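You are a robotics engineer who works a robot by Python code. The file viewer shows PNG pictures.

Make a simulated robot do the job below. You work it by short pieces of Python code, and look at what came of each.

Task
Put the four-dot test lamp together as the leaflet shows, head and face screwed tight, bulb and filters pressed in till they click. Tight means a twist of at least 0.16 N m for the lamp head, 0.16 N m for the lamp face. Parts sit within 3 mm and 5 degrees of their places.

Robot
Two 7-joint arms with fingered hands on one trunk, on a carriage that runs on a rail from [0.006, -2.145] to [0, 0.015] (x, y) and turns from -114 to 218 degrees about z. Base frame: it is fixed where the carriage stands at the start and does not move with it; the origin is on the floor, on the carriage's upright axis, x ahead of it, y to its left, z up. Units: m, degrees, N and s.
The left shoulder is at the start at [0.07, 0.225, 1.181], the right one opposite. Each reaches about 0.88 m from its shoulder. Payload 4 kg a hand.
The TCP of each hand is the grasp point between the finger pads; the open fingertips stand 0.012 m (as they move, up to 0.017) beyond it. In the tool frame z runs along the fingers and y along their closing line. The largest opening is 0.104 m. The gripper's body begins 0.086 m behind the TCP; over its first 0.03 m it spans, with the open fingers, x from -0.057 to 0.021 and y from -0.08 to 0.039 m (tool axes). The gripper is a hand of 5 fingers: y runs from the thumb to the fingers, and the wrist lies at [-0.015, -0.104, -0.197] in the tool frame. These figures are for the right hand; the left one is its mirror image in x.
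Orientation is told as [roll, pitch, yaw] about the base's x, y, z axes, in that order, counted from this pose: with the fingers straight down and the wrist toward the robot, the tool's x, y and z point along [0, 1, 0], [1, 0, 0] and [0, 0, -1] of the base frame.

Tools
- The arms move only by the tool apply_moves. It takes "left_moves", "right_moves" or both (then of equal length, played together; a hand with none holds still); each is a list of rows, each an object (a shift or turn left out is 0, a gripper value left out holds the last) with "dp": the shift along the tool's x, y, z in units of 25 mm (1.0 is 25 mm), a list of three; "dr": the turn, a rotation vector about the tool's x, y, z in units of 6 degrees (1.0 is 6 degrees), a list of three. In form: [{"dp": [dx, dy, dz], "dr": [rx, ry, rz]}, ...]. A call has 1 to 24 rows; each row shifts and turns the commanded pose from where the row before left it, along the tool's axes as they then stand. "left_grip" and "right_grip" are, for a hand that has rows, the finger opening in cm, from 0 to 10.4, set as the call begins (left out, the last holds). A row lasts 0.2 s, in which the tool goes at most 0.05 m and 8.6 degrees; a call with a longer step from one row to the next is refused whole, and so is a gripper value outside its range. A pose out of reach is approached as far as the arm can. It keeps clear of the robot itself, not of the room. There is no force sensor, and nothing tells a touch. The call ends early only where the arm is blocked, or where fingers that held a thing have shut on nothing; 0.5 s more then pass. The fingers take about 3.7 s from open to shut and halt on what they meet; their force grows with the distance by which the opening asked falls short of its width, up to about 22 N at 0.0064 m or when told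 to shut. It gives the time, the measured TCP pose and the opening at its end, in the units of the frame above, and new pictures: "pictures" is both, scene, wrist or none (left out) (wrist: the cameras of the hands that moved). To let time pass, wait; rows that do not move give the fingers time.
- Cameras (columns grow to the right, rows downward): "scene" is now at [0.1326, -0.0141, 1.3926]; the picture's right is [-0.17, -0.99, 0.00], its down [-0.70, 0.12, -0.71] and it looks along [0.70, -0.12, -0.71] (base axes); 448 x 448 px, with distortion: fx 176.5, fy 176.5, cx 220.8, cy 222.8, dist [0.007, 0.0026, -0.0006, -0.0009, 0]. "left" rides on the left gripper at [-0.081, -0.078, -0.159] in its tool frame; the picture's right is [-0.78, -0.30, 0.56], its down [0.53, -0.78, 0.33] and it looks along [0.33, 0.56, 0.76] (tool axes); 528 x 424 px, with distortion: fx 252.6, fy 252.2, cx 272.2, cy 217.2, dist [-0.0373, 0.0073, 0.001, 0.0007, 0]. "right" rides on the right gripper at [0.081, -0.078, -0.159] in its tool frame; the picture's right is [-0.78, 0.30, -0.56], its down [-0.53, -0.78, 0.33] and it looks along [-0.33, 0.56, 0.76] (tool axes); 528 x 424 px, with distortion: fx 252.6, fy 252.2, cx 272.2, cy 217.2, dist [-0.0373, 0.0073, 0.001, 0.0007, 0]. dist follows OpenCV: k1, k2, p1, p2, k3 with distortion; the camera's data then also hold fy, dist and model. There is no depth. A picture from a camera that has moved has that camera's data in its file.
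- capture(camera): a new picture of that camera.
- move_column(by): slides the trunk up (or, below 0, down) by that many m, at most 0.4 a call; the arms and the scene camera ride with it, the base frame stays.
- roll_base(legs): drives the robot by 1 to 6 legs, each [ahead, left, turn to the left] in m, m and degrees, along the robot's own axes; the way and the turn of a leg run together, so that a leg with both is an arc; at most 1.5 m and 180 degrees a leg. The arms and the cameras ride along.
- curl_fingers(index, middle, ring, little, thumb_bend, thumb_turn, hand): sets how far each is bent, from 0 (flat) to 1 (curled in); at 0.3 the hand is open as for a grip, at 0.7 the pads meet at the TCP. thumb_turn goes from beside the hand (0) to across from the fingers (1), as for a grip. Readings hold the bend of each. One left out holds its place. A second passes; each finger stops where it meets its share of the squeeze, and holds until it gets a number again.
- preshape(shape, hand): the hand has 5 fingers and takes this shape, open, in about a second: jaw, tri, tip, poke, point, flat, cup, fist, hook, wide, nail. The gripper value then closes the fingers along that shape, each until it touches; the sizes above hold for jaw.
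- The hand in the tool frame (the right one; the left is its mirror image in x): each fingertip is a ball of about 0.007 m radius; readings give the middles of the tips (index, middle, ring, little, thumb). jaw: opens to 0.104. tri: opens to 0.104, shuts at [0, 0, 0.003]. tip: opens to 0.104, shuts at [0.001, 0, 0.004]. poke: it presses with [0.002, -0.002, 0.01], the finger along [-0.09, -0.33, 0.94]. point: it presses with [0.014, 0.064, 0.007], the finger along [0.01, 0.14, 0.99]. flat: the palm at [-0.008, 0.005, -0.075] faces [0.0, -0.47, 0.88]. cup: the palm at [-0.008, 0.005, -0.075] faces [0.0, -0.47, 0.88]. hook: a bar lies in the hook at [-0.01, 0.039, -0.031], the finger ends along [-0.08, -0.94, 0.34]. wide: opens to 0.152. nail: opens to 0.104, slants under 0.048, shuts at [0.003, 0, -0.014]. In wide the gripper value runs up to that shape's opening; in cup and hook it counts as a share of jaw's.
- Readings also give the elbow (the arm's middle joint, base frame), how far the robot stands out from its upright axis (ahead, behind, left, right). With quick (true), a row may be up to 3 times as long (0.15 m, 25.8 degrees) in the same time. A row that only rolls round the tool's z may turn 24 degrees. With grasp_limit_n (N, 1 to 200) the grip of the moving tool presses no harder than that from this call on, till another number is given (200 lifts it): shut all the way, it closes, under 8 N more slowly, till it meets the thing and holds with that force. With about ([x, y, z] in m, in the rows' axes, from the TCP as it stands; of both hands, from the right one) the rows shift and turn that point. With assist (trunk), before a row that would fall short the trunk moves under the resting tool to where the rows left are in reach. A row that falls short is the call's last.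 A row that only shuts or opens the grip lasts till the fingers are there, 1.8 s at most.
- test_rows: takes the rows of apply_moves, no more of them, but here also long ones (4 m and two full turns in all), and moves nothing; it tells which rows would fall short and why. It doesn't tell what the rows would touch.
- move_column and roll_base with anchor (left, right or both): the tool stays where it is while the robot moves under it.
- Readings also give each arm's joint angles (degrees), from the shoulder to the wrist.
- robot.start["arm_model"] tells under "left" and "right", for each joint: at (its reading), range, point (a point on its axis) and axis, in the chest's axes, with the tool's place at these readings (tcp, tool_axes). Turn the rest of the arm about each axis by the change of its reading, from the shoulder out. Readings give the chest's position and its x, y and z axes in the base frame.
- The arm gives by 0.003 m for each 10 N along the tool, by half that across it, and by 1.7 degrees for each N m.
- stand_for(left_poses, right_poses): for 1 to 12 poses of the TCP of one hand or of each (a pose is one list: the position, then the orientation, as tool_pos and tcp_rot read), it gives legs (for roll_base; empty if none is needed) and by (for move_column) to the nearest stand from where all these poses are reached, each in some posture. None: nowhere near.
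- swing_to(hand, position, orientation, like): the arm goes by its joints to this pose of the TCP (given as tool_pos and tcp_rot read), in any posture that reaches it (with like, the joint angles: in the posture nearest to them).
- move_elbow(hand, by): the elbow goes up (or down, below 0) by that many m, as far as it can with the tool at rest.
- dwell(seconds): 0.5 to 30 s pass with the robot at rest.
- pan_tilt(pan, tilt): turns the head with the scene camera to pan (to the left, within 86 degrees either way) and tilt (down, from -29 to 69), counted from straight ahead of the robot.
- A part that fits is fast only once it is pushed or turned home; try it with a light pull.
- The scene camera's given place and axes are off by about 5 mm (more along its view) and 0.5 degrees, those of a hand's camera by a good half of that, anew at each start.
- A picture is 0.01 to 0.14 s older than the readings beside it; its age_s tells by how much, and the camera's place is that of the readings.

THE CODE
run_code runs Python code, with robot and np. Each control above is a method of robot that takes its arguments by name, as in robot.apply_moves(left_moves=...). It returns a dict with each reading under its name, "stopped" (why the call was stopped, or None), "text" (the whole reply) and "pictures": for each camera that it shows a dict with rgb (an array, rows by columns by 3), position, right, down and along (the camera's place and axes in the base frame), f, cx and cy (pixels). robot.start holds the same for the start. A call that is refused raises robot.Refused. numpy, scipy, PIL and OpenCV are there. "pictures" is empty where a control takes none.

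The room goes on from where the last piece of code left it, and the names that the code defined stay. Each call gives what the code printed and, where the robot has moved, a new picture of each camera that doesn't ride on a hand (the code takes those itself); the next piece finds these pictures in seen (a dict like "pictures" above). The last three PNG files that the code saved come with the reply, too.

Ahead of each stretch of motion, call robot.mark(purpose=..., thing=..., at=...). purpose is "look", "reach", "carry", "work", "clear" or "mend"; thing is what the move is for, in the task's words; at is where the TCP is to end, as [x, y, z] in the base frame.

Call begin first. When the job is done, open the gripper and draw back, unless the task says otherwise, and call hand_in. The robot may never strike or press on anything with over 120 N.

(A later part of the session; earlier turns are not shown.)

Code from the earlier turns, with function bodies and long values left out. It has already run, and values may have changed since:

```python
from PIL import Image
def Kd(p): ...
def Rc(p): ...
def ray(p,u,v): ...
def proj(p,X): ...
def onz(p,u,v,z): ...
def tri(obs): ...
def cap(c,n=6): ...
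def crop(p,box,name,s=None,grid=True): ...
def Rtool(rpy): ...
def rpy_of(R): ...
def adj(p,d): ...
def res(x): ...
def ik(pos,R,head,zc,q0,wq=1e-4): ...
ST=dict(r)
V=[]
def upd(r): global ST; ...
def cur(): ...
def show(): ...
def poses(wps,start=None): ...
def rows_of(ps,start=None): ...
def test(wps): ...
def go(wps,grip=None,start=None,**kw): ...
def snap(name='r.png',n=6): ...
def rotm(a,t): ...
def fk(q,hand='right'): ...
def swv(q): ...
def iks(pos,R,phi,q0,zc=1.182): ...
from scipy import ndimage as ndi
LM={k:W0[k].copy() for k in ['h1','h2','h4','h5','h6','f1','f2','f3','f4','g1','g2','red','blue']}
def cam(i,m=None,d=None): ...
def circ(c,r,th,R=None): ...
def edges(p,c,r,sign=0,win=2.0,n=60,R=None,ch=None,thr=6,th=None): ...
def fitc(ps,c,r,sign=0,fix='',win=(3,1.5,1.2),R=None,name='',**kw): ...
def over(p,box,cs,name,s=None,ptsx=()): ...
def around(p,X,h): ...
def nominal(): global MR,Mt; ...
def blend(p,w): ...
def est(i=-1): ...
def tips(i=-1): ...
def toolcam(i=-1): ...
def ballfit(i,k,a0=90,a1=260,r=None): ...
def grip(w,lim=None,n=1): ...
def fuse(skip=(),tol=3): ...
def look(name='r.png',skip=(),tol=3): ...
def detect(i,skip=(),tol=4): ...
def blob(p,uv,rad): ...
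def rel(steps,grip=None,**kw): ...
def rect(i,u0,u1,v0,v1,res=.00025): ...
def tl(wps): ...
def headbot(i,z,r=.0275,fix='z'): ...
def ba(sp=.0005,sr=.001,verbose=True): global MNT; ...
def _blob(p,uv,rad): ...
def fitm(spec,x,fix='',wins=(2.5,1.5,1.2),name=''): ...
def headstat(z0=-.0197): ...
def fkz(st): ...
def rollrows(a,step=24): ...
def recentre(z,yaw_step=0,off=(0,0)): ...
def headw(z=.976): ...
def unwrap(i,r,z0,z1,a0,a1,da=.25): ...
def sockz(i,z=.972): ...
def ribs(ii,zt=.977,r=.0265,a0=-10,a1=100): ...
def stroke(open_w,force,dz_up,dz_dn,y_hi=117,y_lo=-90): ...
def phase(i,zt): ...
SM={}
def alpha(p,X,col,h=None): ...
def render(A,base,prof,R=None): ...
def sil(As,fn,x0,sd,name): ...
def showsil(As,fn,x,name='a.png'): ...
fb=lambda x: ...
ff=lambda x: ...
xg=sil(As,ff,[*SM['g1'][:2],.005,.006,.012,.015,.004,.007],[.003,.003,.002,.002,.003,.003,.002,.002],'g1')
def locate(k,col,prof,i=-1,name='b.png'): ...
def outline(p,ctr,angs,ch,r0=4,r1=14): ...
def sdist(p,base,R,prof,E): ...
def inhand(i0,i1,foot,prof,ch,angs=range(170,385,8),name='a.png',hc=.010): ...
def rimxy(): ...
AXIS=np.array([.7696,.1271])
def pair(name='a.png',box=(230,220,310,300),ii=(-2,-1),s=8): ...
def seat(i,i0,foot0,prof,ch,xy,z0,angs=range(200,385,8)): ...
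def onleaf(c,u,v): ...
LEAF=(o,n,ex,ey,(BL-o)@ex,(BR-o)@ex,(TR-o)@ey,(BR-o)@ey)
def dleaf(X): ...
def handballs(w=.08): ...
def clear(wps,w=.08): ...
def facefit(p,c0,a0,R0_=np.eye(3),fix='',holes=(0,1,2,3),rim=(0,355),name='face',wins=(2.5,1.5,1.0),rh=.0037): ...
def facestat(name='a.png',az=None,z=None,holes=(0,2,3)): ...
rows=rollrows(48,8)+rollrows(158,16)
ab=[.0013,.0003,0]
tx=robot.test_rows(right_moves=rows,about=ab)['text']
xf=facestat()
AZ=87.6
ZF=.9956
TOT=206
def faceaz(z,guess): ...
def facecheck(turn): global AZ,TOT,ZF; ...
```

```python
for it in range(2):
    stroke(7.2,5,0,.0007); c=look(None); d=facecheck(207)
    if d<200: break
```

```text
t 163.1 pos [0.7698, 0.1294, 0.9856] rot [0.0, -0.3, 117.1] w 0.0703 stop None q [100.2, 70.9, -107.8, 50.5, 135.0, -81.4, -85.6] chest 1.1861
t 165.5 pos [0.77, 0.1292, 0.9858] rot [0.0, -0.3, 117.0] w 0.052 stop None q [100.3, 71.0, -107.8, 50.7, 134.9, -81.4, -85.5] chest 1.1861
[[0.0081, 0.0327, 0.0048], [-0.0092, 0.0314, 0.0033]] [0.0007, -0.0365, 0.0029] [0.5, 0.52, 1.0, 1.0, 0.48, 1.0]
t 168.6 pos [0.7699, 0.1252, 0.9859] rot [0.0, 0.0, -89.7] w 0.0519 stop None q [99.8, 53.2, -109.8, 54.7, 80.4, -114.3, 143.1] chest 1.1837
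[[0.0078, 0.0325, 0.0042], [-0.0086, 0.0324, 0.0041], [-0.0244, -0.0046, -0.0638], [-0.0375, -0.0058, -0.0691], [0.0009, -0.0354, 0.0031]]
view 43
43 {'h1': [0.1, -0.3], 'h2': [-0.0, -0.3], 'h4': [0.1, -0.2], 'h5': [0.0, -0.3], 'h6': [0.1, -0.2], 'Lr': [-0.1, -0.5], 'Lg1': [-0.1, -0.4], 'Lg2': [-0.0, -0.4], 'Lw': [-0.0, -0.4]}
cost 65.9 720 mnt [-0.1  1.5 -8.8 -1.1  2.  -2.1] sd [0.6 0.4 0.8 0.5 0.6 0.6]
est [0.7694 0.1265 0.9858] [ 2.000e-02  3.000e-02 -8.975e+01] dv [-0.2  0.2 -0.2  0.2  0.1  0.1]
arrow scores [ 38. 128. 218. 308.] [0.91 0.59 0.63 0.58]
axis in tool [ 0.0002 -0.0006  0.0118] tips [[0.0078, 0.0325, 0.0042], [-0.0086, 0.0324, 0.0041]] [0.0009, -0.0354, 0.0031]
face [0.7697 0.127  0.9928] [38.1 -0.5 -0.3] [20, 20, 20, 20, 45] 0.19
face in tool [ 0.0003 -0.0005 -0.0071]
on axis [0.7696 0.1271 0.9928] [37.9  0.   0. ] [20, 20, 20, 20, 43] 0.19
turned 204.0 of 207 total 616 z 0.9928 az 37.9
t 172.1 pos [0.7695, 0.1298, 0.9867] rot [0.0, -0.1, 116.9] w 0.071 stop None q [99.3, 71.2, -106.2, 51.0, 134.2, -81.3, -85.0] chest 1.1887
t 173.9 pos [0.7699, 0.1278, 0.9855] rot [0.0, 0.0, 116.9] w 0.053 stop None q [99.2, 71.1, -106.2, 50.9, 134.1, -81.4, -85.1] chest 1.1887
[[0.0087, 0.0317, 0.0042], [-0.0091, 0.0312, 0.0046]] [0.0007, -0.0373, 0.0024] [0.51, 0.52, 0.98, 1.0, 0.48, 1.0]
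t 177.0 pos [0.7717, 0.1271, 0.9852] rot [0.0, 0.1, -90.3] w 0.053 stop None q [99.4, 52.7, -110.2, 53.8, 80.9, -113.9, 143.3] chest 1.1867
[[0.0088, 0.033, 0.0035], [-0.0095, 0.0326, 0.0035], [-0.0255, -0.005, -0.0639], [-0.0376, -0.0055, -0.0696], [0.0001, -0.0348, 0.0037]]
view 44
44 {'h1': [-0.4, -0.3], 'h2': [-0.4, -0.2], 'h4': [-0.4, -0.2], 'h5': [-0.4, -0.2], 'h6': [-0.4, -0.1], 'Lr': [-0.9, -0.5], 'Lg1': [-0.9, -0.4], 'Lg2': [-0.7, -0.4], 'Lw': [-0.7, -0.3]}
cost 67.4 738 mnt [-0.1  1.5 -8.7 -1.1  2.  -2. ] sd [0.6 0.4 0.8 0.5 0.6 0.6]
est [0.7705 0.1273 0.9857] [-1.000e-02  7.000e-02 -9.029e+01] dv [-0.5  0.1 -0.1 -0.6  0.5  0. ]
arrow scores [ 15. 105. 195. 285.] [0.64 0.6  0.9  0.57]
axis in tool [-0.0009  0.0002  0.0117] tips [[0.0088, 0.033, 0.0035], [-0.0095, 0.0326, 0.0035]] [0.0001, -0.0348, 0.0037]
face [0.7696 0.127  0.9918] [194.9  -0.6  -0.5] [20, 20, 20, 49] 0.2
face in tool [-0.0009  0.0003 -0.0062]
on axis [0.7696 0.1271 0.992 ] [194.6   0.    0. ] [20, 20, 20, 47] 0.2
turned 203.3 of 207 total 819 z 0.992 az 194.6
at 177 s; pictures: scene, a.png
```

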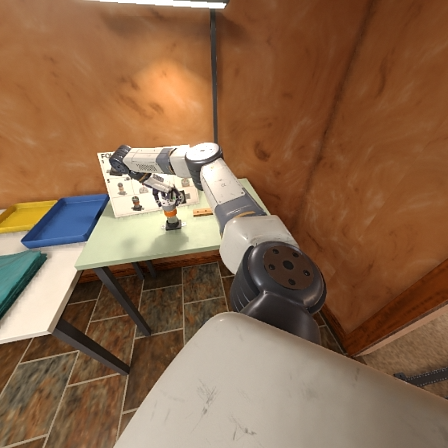

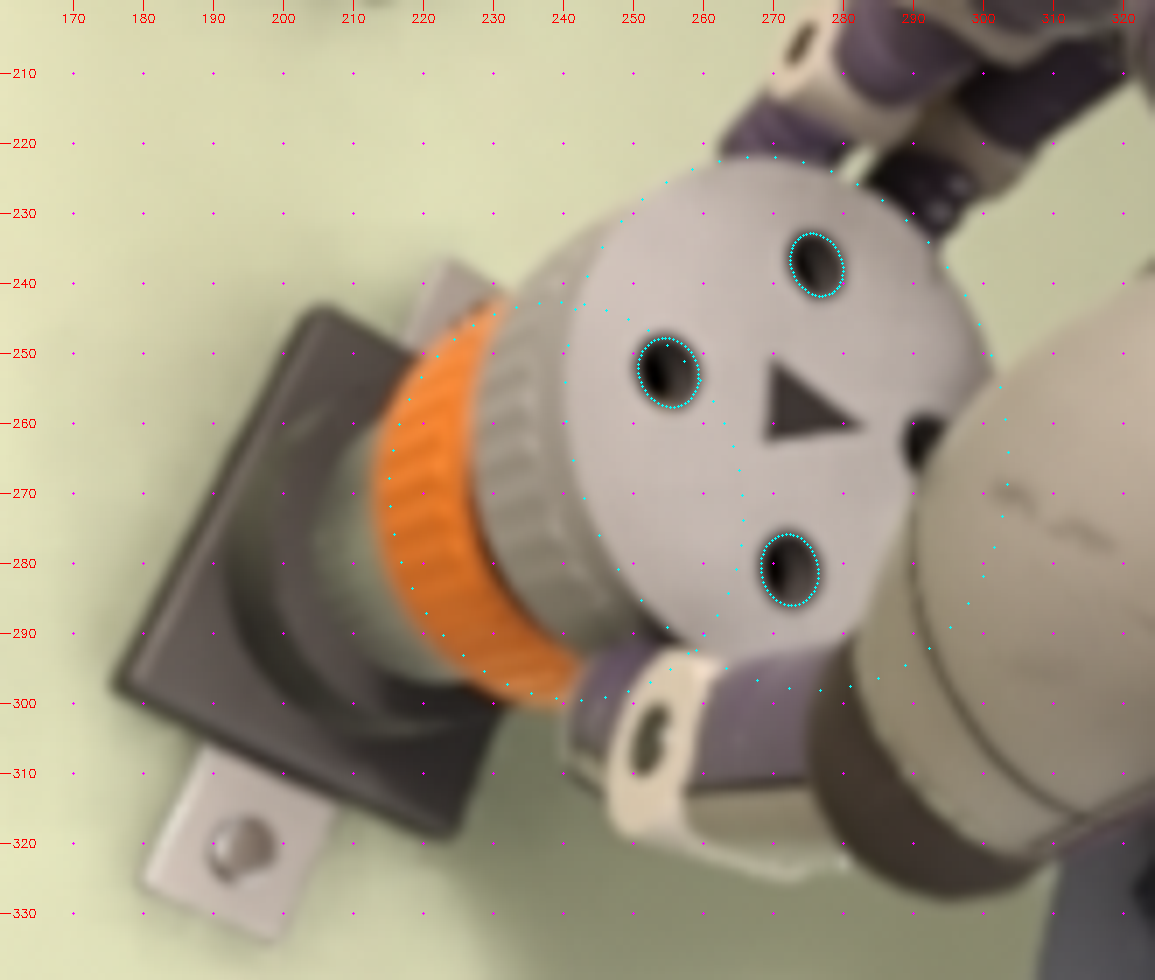

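```python
stroke(7.2,5,-.002,.0007); c=look(None); d=facecheck(207)
```

```text
t 181.1 pos [0.7699, 0.1292, 0.9841] rot [0.4, 0.0, 117.1] w 0.0744 stop None q [99.0, 70.7, -106.9, 50.1, 134.9, -81.5, -85.7] chest 1.1878
t 183.6 pos [0.7698, 0.1295, 0.9841] rot [0.4, 0.0, 117.1] w 0.0518 stop None q [99.0, 70.8, -106.8, 50.4, 134.7, -81.5, -85.5] chest 1.1881
[[0.0098, 0.0306, 0.0038], [-0.0091, 0.0298, 0.0038]] [0.0004, -0.0373, 0.0032] [0.51, 0.52, 1.0, 1.0, 0.48, 1.0]
t 186.7 pos [0.7712, 0.1252, 0.9827] rot [0.1, -0.2, -89.6] w 0.0507 stop None q [100.5, 52.7, -112.6, 54.3, 81.9, -112.9, 143.0] chest 1.1863
[[0.0098, 0.0315, 0.0045], [-0.0083, 0.0321, 0.005], [-0.0251, -0.0056, -0.0643], [-0.0369, -0.0051, -0.0686], [0.0022, -0.0366, 0.0028]]
view 45
45 {'h1': [0.4, 0.2], 'h2': [0.4, 0.3], 'h4': [0.4, 0.4], 'h5': [0.4, 0.4], 'h6': [0.4, 0.5], 'Lr': [0.8, 0.2], 'Lg1': [0.8, 0.1], 'Lg2': [0.7, 0.2], 'Lw': [0.6, 0.2]}
cost 69.2 756 mnt [-0.1  1.5 -8.8 -1.   2.  -2. ] sd [0.6 0.4 0.8 0.5 0.6 0.6]
est [0.7722 0.1256 0.9827] [  0.14  -0.21 -89.51] dv [ 0.3  0.2  0.1 -0.3 -0.2  1.4]
arrow scores [ 23. 113. 203. 293.] [0.6  0.9  0.56 0.63]
axis in tool [-0.0026 -0.0015  0.0087] tips [[0.0098, 0.0315, 0.0045], [-0.0083, 0.0321, 0.005]] [0.0022, -0.0366, 0.0028]
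face [0.7694 0.1271 0.991 ] [114.   -0.7  -0.9] [19, 10, 20, 20, 47] 0.19
face in tool [-0.0028 -0.0015 -0.0083]
on axis [0.7696 0.1271 0.9912] [113.5   0.    0. ] [19, 10, 20, 20, 43] 0.18
turned 81.1 of 207 total 900 z 0.9912 az 113.5
at 187 s; pictures: scene, a.png
```

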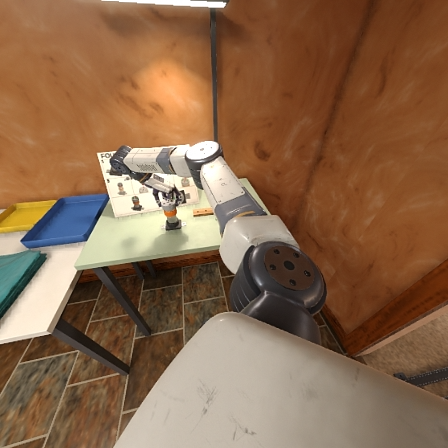

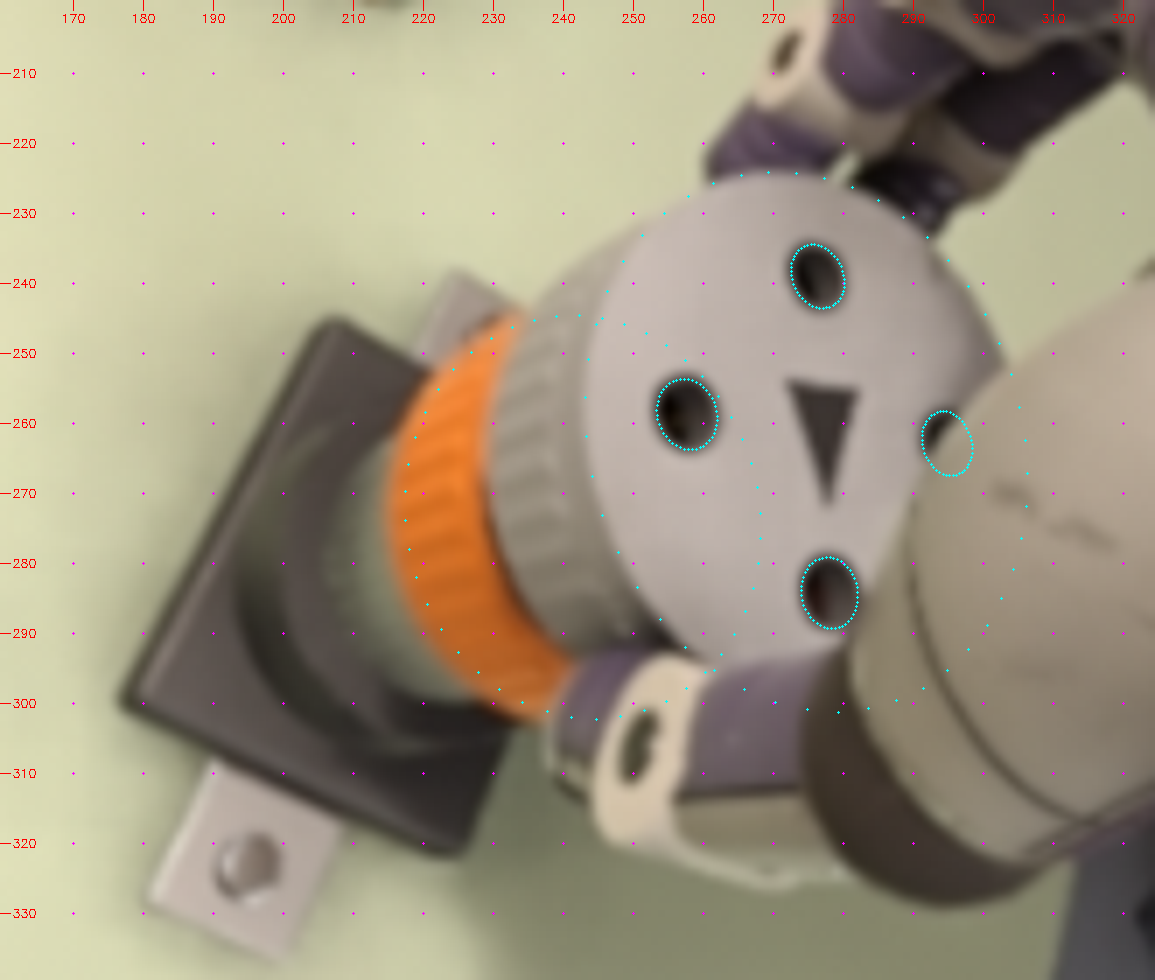

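```python
print(robot.test_rows(right_moves=rollrows(12,3))['text'])
ph0=phase(-1,.974)
rel([([0,0,0],1),([0,0,0],3,[0,0,9])],grip=0,grasp_limit_n=18); print(ST['right_fingertips'],ST['chest position'])
c=look(None); d=facecheck(9); print('head phase',ph0,phase(-1,.974),phase(24,.974))
```

```text
every row is in reach
right fingertips at the last pose, as now bent (base frame): [[0.773, 0.096, 0.979], [0.755, 0.099, 0.978], [0.746, 0.139, 1.047], [0.735, 0.142, 1.052], [0.779, 0.164, 0.98]]
t 188.1 pos [0.7731, 0.1226, 0.9819] rot [0.1, -0.3, -97.9] w 0.0477 stop None q [98.6, 50.4, -111.1, 47.7, 84.2, -115.3, 147.2] chest 1.1856
[[0.0105, 0.0288, 0.0044], [-0.0079, 0.0321, 0.004], [-0.0265, -0.0055, -0.0652], [-0.0374, -0.0065, -0.0698], [-0.0034, -0.0355, 0.0027]] [0.001, -0.0006, 1.1856]
view 46
46 {'h1': [0.5, -1.0], 'h2': [0.4, -0.8], 'h4': [0.4, -0.7], 'h5': [0.3, -0.6], 'h6': [0.3, -0.5], 'Lr': [1.1, -1.5], 'Lg1': [1.1, -1.5], 'Lg2': [0.9, -1.3], 'Lw': [0.9, -1.3]}
cost 72.2 774 mnt [-0.   1.6 -8.7 -1.   1.9 -2. ] sd [0.6 0.4 0.8 0.5 0.6 0.6]
est [0.7734 0.125  0.9826] [  0.13  -0.34 -97.91] dv [ 0.   1.2 -0.2  0.4  0.   0.2]
arrow scores [ 24. 114. 204. 294.] [0.6  0.86 0.53 0.63]
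axis in tool [-0.0041 -0.0016  0.0086] tips [[0.0105, 0.0288, 0.0044], [-0.0079, 0.0321, 0.004]] [-0.0034, -0.0355, 0.0027]
face [0.7695 0.1268 0.9912] [113.7  -0.7  -0.6] [17, 13, 20, 20, 45] 0.13
face in tool [-0.0042 -0.0012 -0.0086]
on axis [0.7696 0.1271 0.9916] [113.3   0.    0. ] [16, 12, 20, 20, 44] 0.2
turned 0.2 of 9 total 900 z 0.9916 az 113.3
head phase 3.3017656603663803 3.083403465367809 3.5356069111066004
at 188 s; pictures: scene, a.png
```

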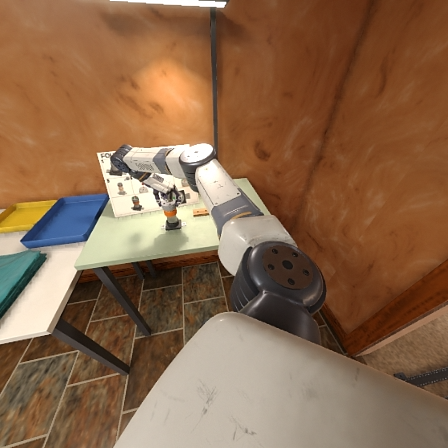

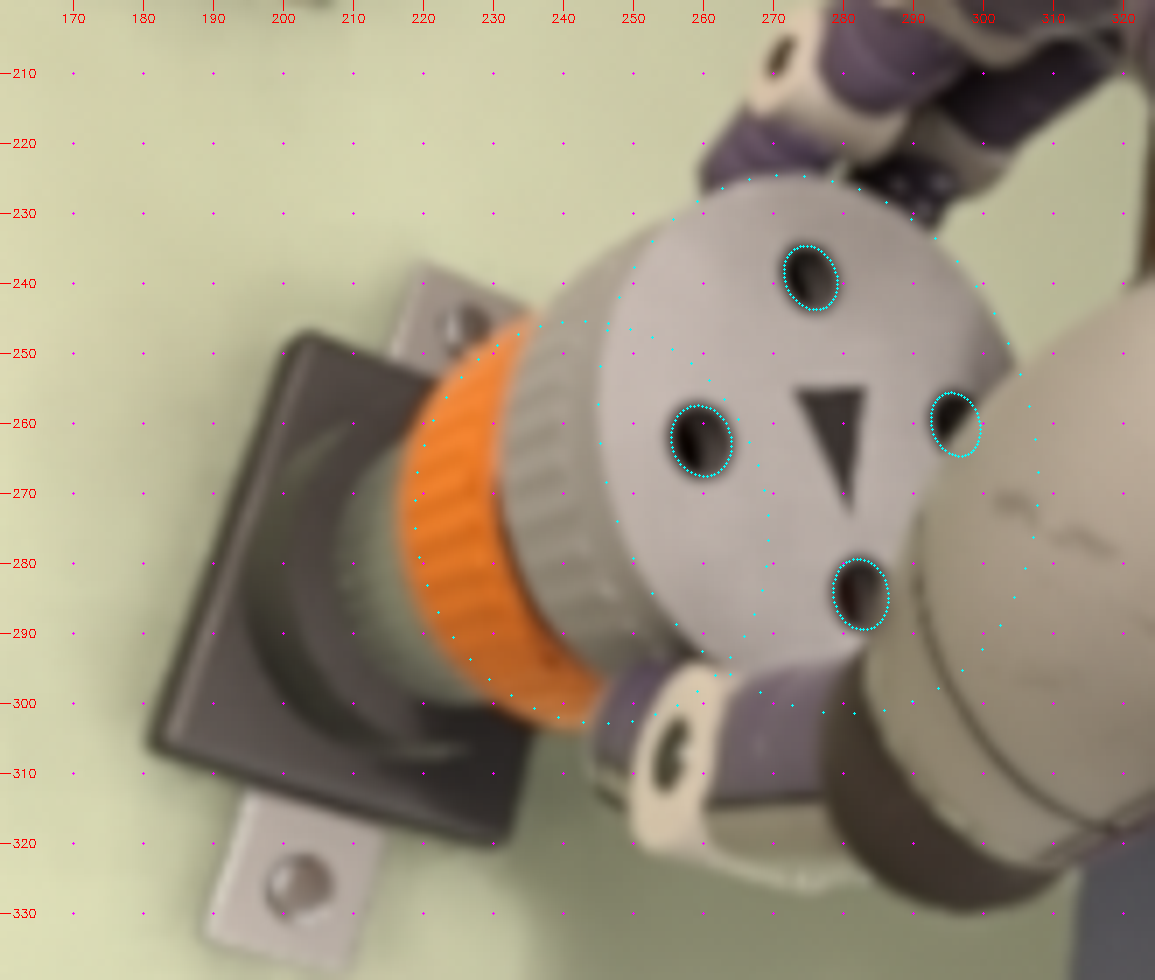

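```python
C=[cam(i) for i in range(len(V))]
o,n,ex,ey=LEAF[:4]
u0=(LM['Pg1']-o)@ex; v0=(LM['Pg1']-o)@ey
w=np.mean([rect(i,u0-.02,u0+.065,v0-.045,v0+.05,.00008) for i in (36,)],0); Image.fromarray(np.clip(w,0,255).astype(np.uint8)).save('a.png')
As=[alpha(C[i],SM['red'],'r') for i in (4,5,16,41)]
xr=sil(As,ff,[*SM['red'][:2],.005,.006,.012,.015,.004,.006],[.003,.003,.002,.002,.003,.003,.002,.002],'red'); showsil(As,ff,xr,'b.png')
```

```text
red [ 0.6803 -0.1428  0.0058  0.0061  0.0121  0.0135  0.0052  0.0063] 155.8
at 188 s; pictures: a.png, b.png
```

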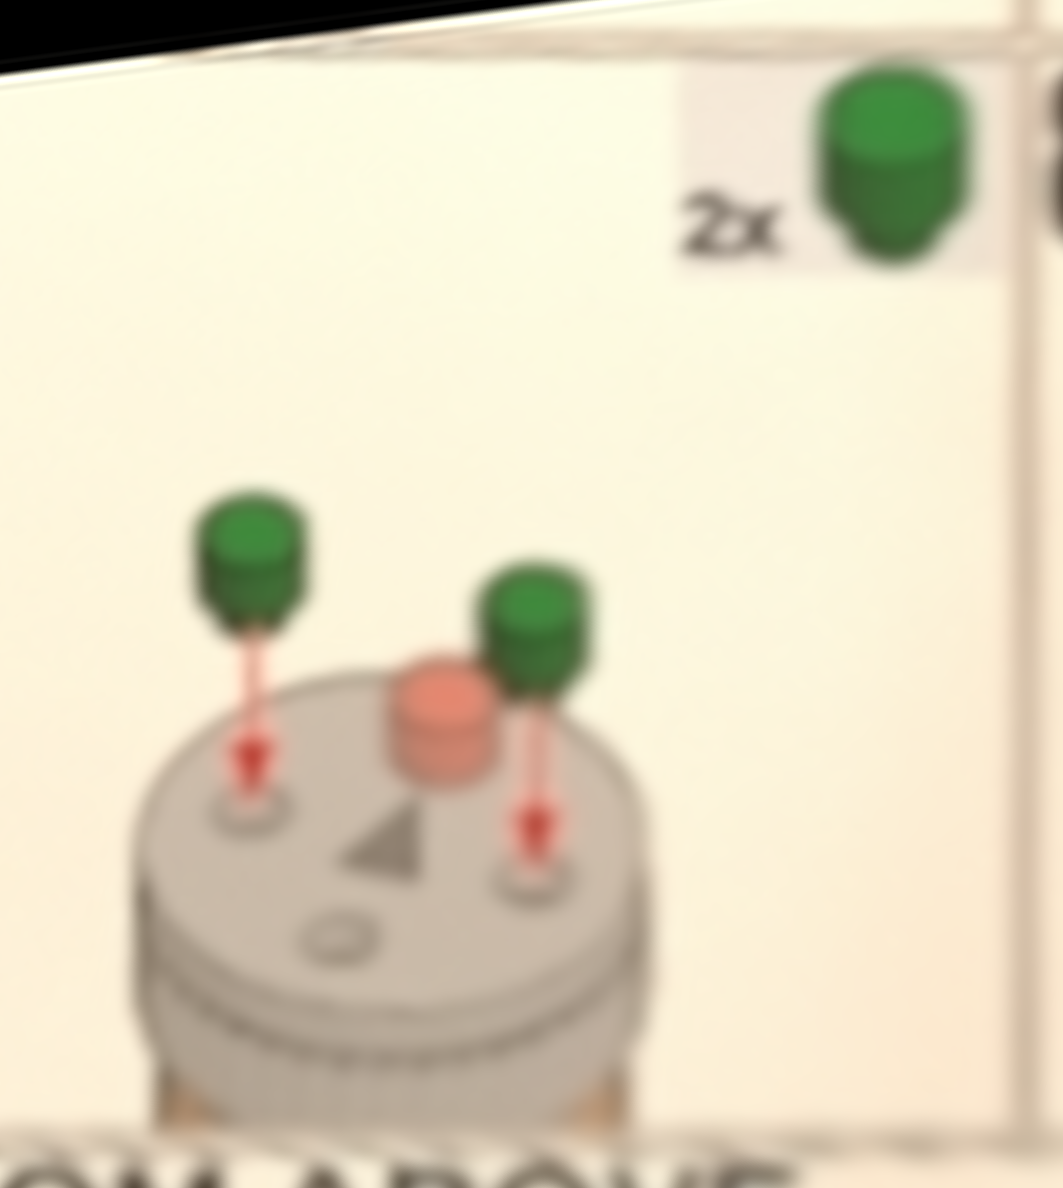

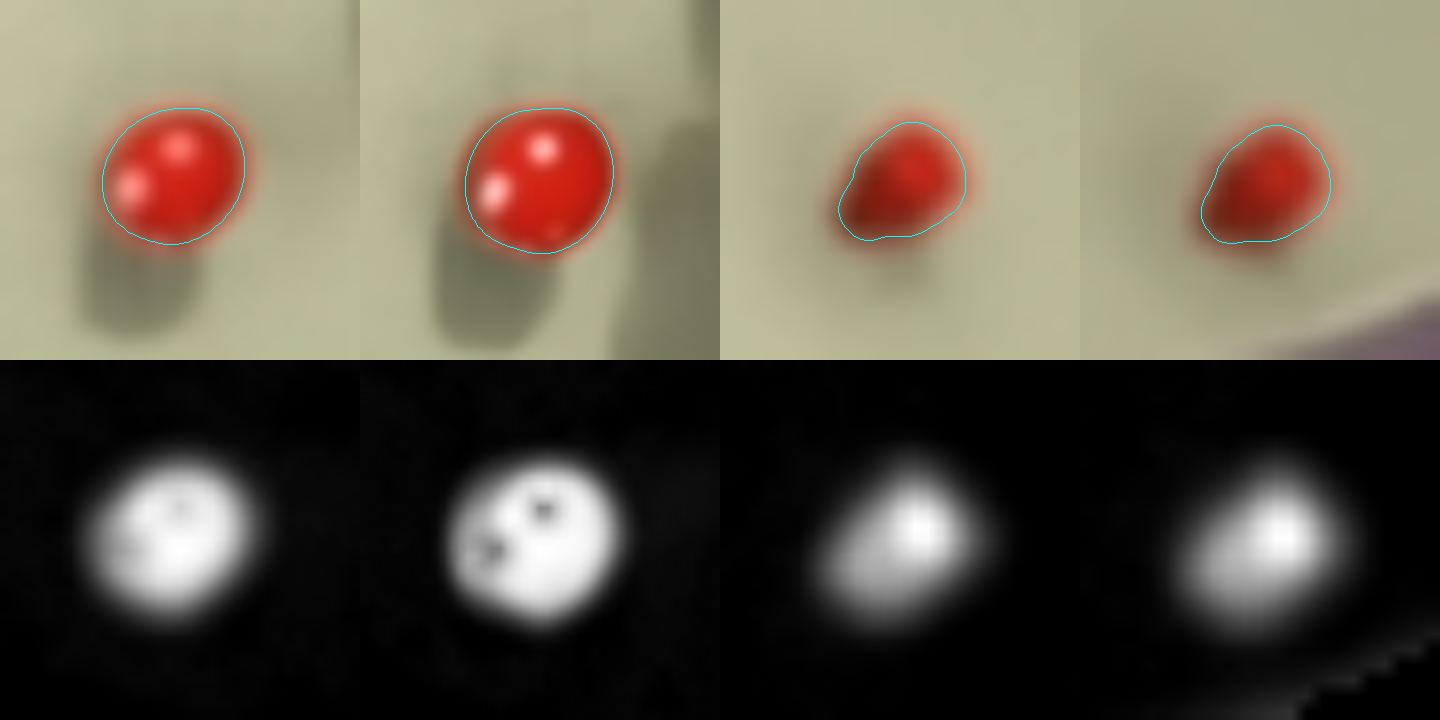

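```python
FP=[(0,.0034),(.005,.0034),(.00501,.006),(.0125,.006),(.0142,.004)]
SM['red'][:2]=xr[:2]; SM['g1'][:2]=xg[:2]
robot.mark(purpose='clear',thing='lamp face',at=[*AXIS,1.02])
grip(7.6,200)
c=look(None); facecheck(0)
x=SM['red'][:2]
wp=[([.770,.124,1.018],[0,0,-88],.018),([.745,.04,1.02],[0,0,-68],.03),([.69,-.115,.955],[0,0,-45],.04),([*x,.925],[0,0,-40],.022)]
test(wp+[([*x,.876],[0,0,-40],.05)]); clear(wp)
robot.mark(purpose='reach',thing='red filter',at=[*x,.876])
go(wp,start=est())
r=upd(robot.preshape(shape='tip',hand='right'))
go([([*x,.892],[0,0,-40],.003)],grip=2.3)
c=look(); x,xt=locate('red','r',FP)
```

```text
t 189.6 pos [0.7691, 0.1277, 0.9823] rot [-0.3, -0.2, -98.6] w 0.0772 stop None q [98.4, 50.0, -110.8, 47.2, 85.0, -115.7, 147.6] chest 1.1854
[[0.0093, 0.0456, 0.0036], [-0.0092, 0.0447, 0.0041]] [-0.0004, -0.047, 0.0034] [0.41, 0.4, 0.96, 0.97, 0.41, 0.99]
view 47
47 {'h1': [-0.2, -0.5], 'h2': [-0.2, -0.4], 'h4': [-0.1, -0.2], 'h5': [-0.1, -0.1], 'h6': [-0.1, -0.0], 'Lr': [0.6, -0.9], 'Lg1': [0.6, -1.1], 'Lg2': [0.4, -0.8], 'Lw': [0.4, -0.9]}
cost 75.8 792 mnt [-0.   1.6 -8.7 -1.   1.9 -2. ] sd [0.6 0.4 0.8 0.5 0.6 0.6]
est [0.7692 0.1291 0.9831] [ -0.25  -0.23 -98.54] dv [-0.2  1.1  0.6 -0.2  0.5  0.5]
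arrow scores [ 24. 114. 204. 294.] [0.57 0.89 0.6  0.63]
axis in tool [0.0007 0.0019 0.0091] tips [[0.0093, 0.0456, 0.0036], [-0.0092, 0.0447, 0.0041]] [-0.0004, -0.047, 0.0034]
face [0.7699 0.1273 0.9916] [ 1.136e+02  1.000e-01 -2.000e-01] [20, 20, 20, 20, 49] 0.2
face in tool [ 0.0009  0.0017 -0.0086]
on axis [0.7696 0.1271 0.9911] [113.5   0.    0. ] [20, 20, 20, 20, 50] 0.2
turned -0.2 of 0 total 900 z 0.9911 az 113.5
every row is in reach
right fingertips at the last pose, as now bent (base frame): [[0.72, -0.163, 0.872], [0.709, -0.178, 0.872], [0.659, -0.157, 0.933], [0.65, -0.164, 0.939], [0.645, -0.111, 0.873]]
leaflet clearance 0.154 (np.int64(0), np.int64(0))
t 192.7 pos [0.6794, -0.1429, 0.9241] rot [0.3, 0.1, -40.4] w 0.0771 stop None q [112.8, 120.7, -114.8, 119.0, 41.0, -95.5, 95.8] chest 1.1872
  err mm [-0.9 -0.1 -0.9] rows 12
t 196.2 pos [0.6804, -0.1442, 0.8915] rot [-0.1, -0.1, -39.9] w 0.0216 stop None q [112.3, 120.3, -120.0, 117.5, 38.6, -91.3, 98.3] chest 1.1866
  err mm [ 0.1 -1.4 -0.5] rows 11
view 48
48 {'h2': [0.4, 0.5], 'h4': [-0.1, 0.3], 'h5': [-0.2, 0.3], 'h6': [-0.3, 0.2]}
cost 77.1 800 mnt [ 0.   1.6 -8.7 -1.   1.8 -2. ] sd [0.6 0.4 0.8 0.5 0.6 0.6]
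est [ 0.6804 -0.1444  0.8921] [ -0.06  -0.1  -39.85] dv [-0.2  0.2  0.6 -0.1 -0.2 -0.1]
red [ 0.6805 -0.1426] 103.5
red foot in tool [ 0.0014 -0.0011  0.0304]
at 196 s; pictures: scene, a.png, r.png, b.png
```

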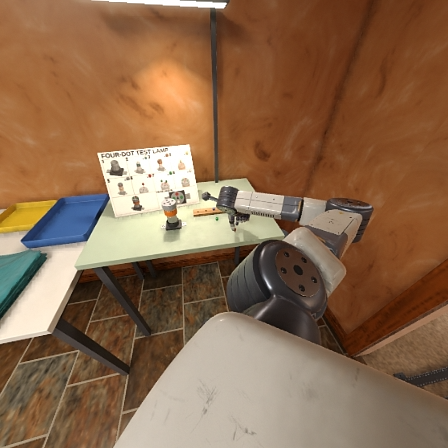

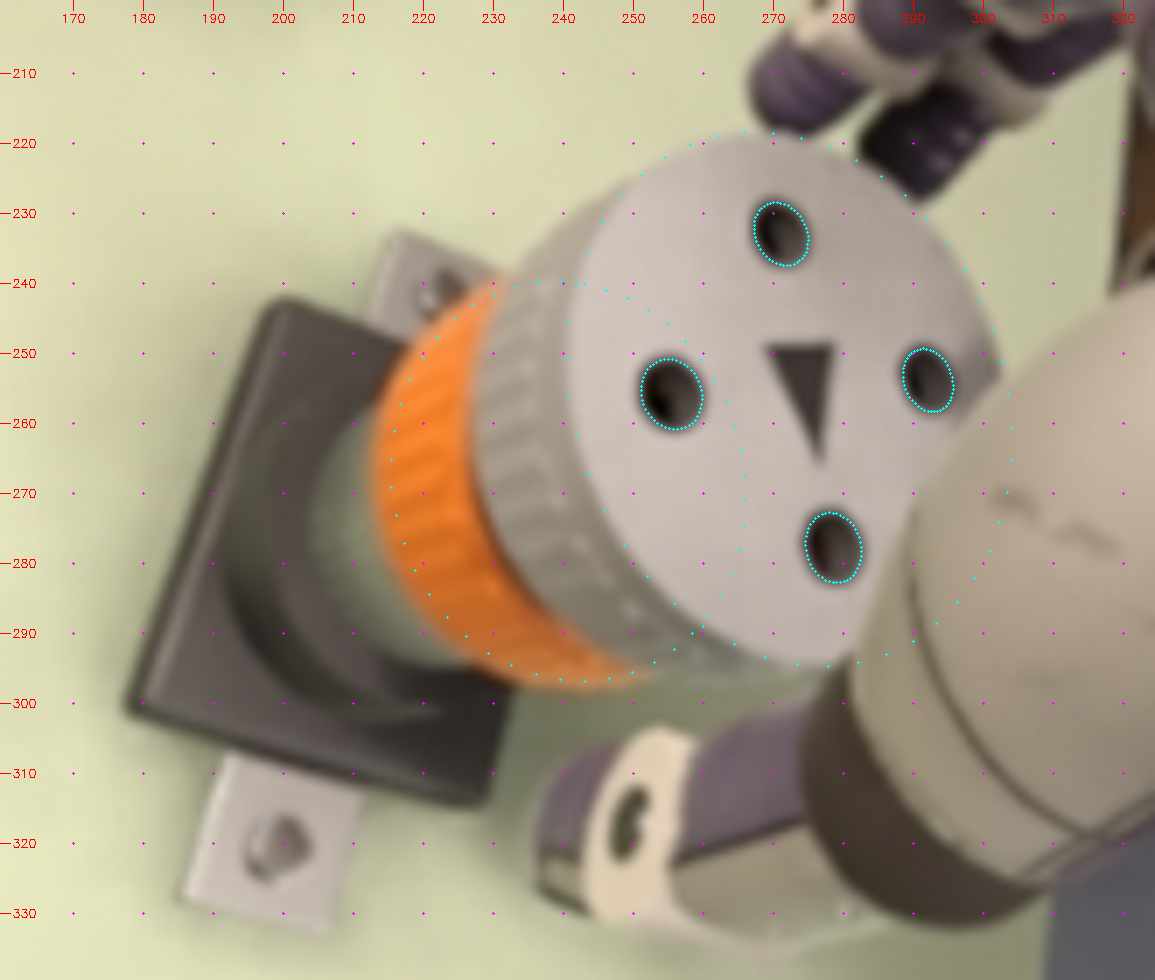

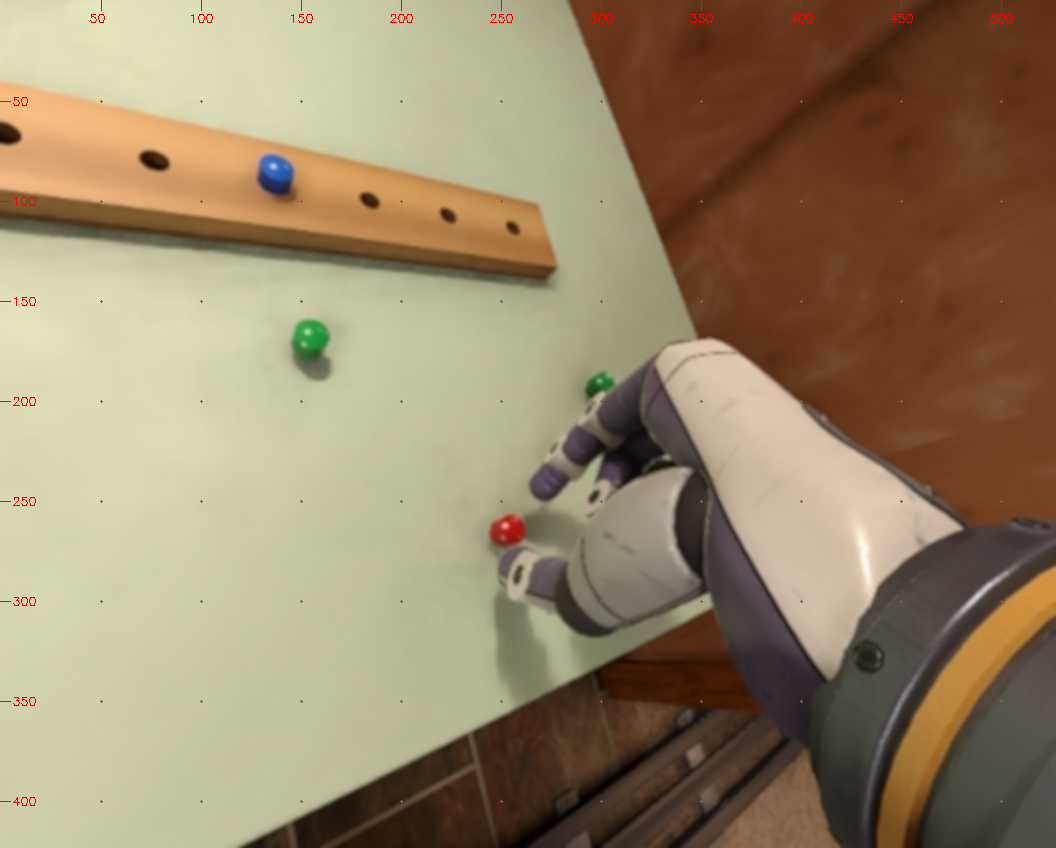

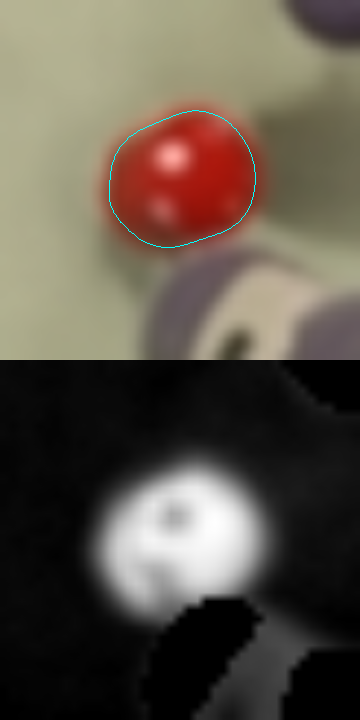

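```python
GT=np.array([.0004,-.0007,.0146])
d=xt-GT; rel([([d[0],d[1],d[2]*.6],2),([0,0,d[2]*.4],2)])
c=look(None); x,xt=locate('red','r',FP); print(xt-GT,ST['right_fingertips'])
```

```text
t 197.5 pos [0.6814, -0.1417, 0.8775] rot [0.0, -0.1, -39.9] w 0.0216 stop None q [112.1, 119.6, -122.8, 116.5, 37.7, -89.2, 100.4] chest 1.1866
view 49
49 {'h2': [-1.3, -1.4], 'h4': [-0.8, -1.0], 'h5': [-0.6, -0.9], 'h6': [-0.5, -0.7]}
cost 78.8 808 mnt [ 0.   1.6 -8.7 -0.9  1.8 -2.1] sd [0.6 0.4 0.8 0.5 0.6 0.6]
est [ 0.6809 -0.1425  0.8773] [ -0.06  -0.04 -39.9 ] dv [-0.4 -0.5 -0.3 -0.5  0.5 -0.2]
red [ 0.6807 -0.1428] 107.1
red foot in tool [-0.0003  0.0001  0.0156]
[-0.00072832  0.00082309  0.00103813] [[-0.0003, 0.0182, 0.0032], [-0.0093, -0.0027, -0.0467], [-0.0248, -0.0068, -0.0559], [-0.0359, -0.0079, -0.0623], [-0.0002, -0.019, 0.0035]]
at 198 s; pictures: scene, b.png
```

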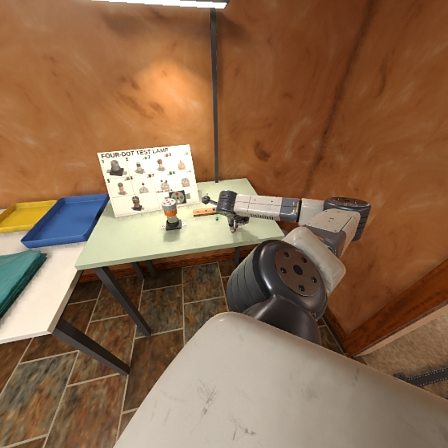

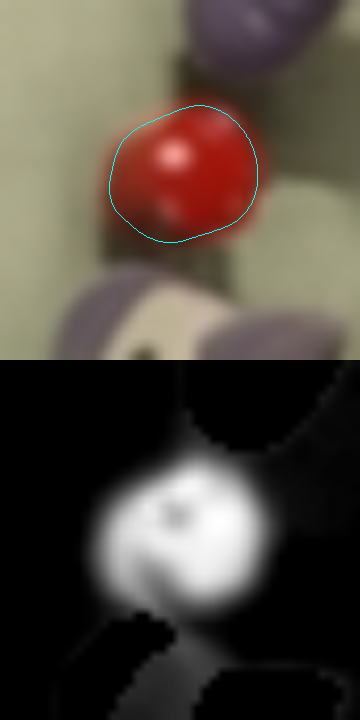

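```python
rel([([-.0005,.0003,.0009],1)])
c=look(None); x,xt=locate('red','r',FP); i0=len(V)-1; foot0=xt.copy()
grip(0,7)
c=look(None)
CH={'r':[.6,-.8,-.2],'g':[-.8,.8,-.3]}
bf,bR=inhand(i0,i0+1,foot0,FP,CH['r'])
```

```text
t 197.9 pos [0.6808, -0.1429, 0.8758] rot [-0.1, -0.1, -39.9] w 0.0216 stop None q [112.1, 119.5, -123.0, 116.4, 37.6, -89.0, 100.5] chest 1.1866
view 50
50 {'h2': [0.2, 0.5], 'h4': [-0.0, 0.4], 'h5': [-0.1, 0.4], 'h6': [-0.2, 0.3]}
cost 79.3 816 mnt [ 0.   1.6 -8.7 -0.9  1.8 -2.1] sd [0.6 0.4 0.8 0.5 0.6 0.6]
est [ 0.6808 -0.1425  0.8762] [ -0.06  -0.06 -39.9 ] dv [-0.   0.1  0.3 -0.1 -0.2  0. ]
red [ 0.6807 -0.1429] 101.3
red foot in tool [-0.0003  0.0001  0.0145]
t 199.3 pos [0.6808, -0.1429, 0.8758] rot [-0.1, -0.1, -39.9] w 0.0087 stop None q [112.0, 119.5, -123.0, 116.4, 37.6, -89.0, 100.5] chest 1.1866
[[0.001, 0.0109, 0.0043], [-0.0097, -0.003, -0.0524]] [0.0003, -0.0118, 0.003] [0.66, 0.96, 0.98, 0.99, 0.66, 1.0]
view 51
51 {'h2': [0.2, 0.5], 'h4': [-0.0, 0.3], 'h5': [-0.1, 0.4], 'h6': [-0.2, 0.2]}
cost 79.8 824 mnt [ 0.   1.6 -8.7 -0.9  1.8 -2. ] sd [0.6 0.4 0.8 0.5 0.6 0.6]
est [ 0.6808 -0.1426  0.8762] [ -0.06  -0.07 -39.89] dv [-0.   0.1  0.3 -0.2 -0.2 -0. ]
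shift mm [ 0.1  -0.12 -0.07] up axis [-0.02   0.004 -1.   ] foot [ 0.     -0.      0.0145] res 0.58 d0 -0.29 24
at 199 s; pictures: scene, b.png, a.png
```

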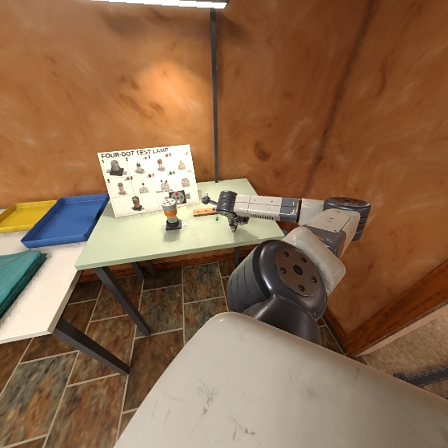

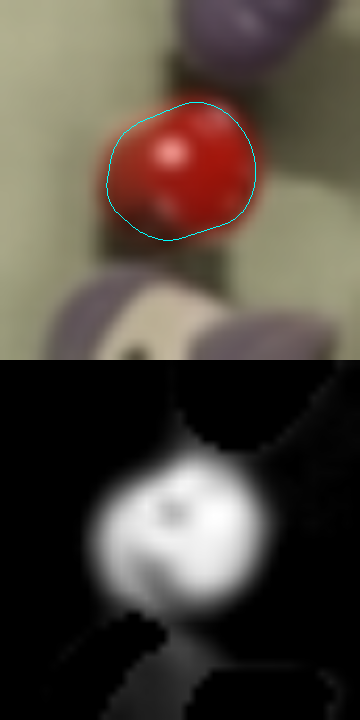

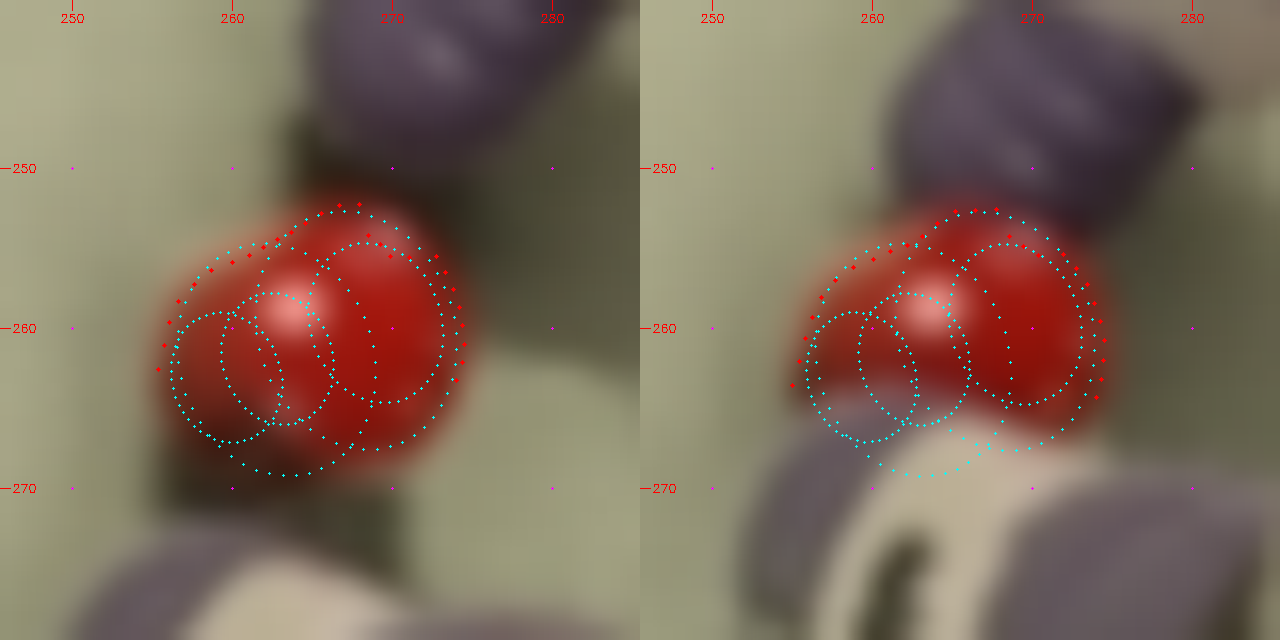

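```python
ZF=.9914; AZ=113.5; YI=-66.5
def hole(k): a=np.radians(AZ+90*k); return np.r_[AXIS+.0175*np.array([np.cos(a),np.sin(a)]),ZF]
def carry(k,thing,yaw=YI):
    t,R=est(); y0=rpy_of(R)[2]; H=hole(k); g=H-Rtool([0,0,yaw])@bf; m=lambda f:t[:2]+(g[:2]-t[:2])*f
    wp=[([*t[:2],t[2]+.016],R,.008),([*m(.1),.94],[0,0,y0+(yaw-y0)*.2],.028),([*m(.55),1.025],[0,0,y0+(yaw-y0)*.8],.04),([*m(.92),1.031],[0,0,yaw],.036),([*g[:2],g[2]+.018],[0,0,yaw],.014),([*g[:2],g[2]+.0045],[0,0,yaw],.007)]
    tx=robot.test_rows(right_moves=rows_of(poses(wp)))['text']; assert tx.startswith('every'),tx
    assert clear(wp,.01)>.02
    robot.mark(purpose='carry',thing=thing,at=[float(v) for v in g]); go(wp,start=est())
def holetool(k,free,name='a.png'):
    c=cam(-1); t,R=est(); y=rpy_of(R)[2]
    xf,cf=facefit(c,np.r_[AXIS,ZF],AZ,fix='zauv',holes=free,wins=(1.5,1.0))
    H=hole(k)+np.r_[xf[:2]-AXIS,0]; s=R.T@(H-t); print('hole in tool',s.round(4),'minus foot',(s-bf).round(4))
    over(c,around(c,np.r_[AXIS,ZF],55),cf+[[*H,.0037]],name,8,ptsx=[t+R@bf]); return s
carry(0,'red filter')
c=look(None); inhand(i0,len(V)-1,foot0,FP,CH['r'],name='b.png'); s=holetool(0,(1,))
```

```text
leaflet clearance 0.182 (np.int64(17), np.int64(7))
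t 203.1 pos [0.7618, 0.1404, 1.0068] rot [-0.5, -0.2, -66.3] w 0.0087 stop None q [109.3, 56.4, -119.0, 69.5, 77.0, -107.3, 130.2] chest 1.187
  err mm [-0.8 -2.7 -3.6] rows 17
view 52
52 {'h1': [0.0, -0.0], 'h2': [0.1, 0.1], 'h4': [-0.0, 0.1], 'h5': [0.0, 0.1], 'h6': [-0.0, 0.1], 'Lr': [0.4, 0.1], 'Lg1': [0.4, 0.0], 'Lg2': [0.3, 0.0], 'Lw': [0.3, 0.0], 'Pg1': [0.8, 0.3]}
cost 80.9 844 mnt [ 0.   1.6 -8.7 -0.9  1.8 -2. ] sd [0.6 0.4 0.8 0.5 0.6 0.6]
est [0.7618 0.142  1.0069] [ -0.47  -0.15 -66.23] dv [ 0.   0.4  0.2 -0.2  0.1  0.3]
shift mm [ 0.12  0.4  -0.19] up axis [-0.183  0.146 -0.972] foot [ 0.0017 -0.0009  0.0141] res 0.9 d0 -0.39 23
face [0.7694 0.1268 0.9914] [113.5   0.    0. ] [20, 48] 0.11
hole in tool [ 0.0011 -0.0005  0.0155] minus foot [ 0.001  -0.0005  0.0011]
at 203 s; pictures: scene, b.png, a.png
```

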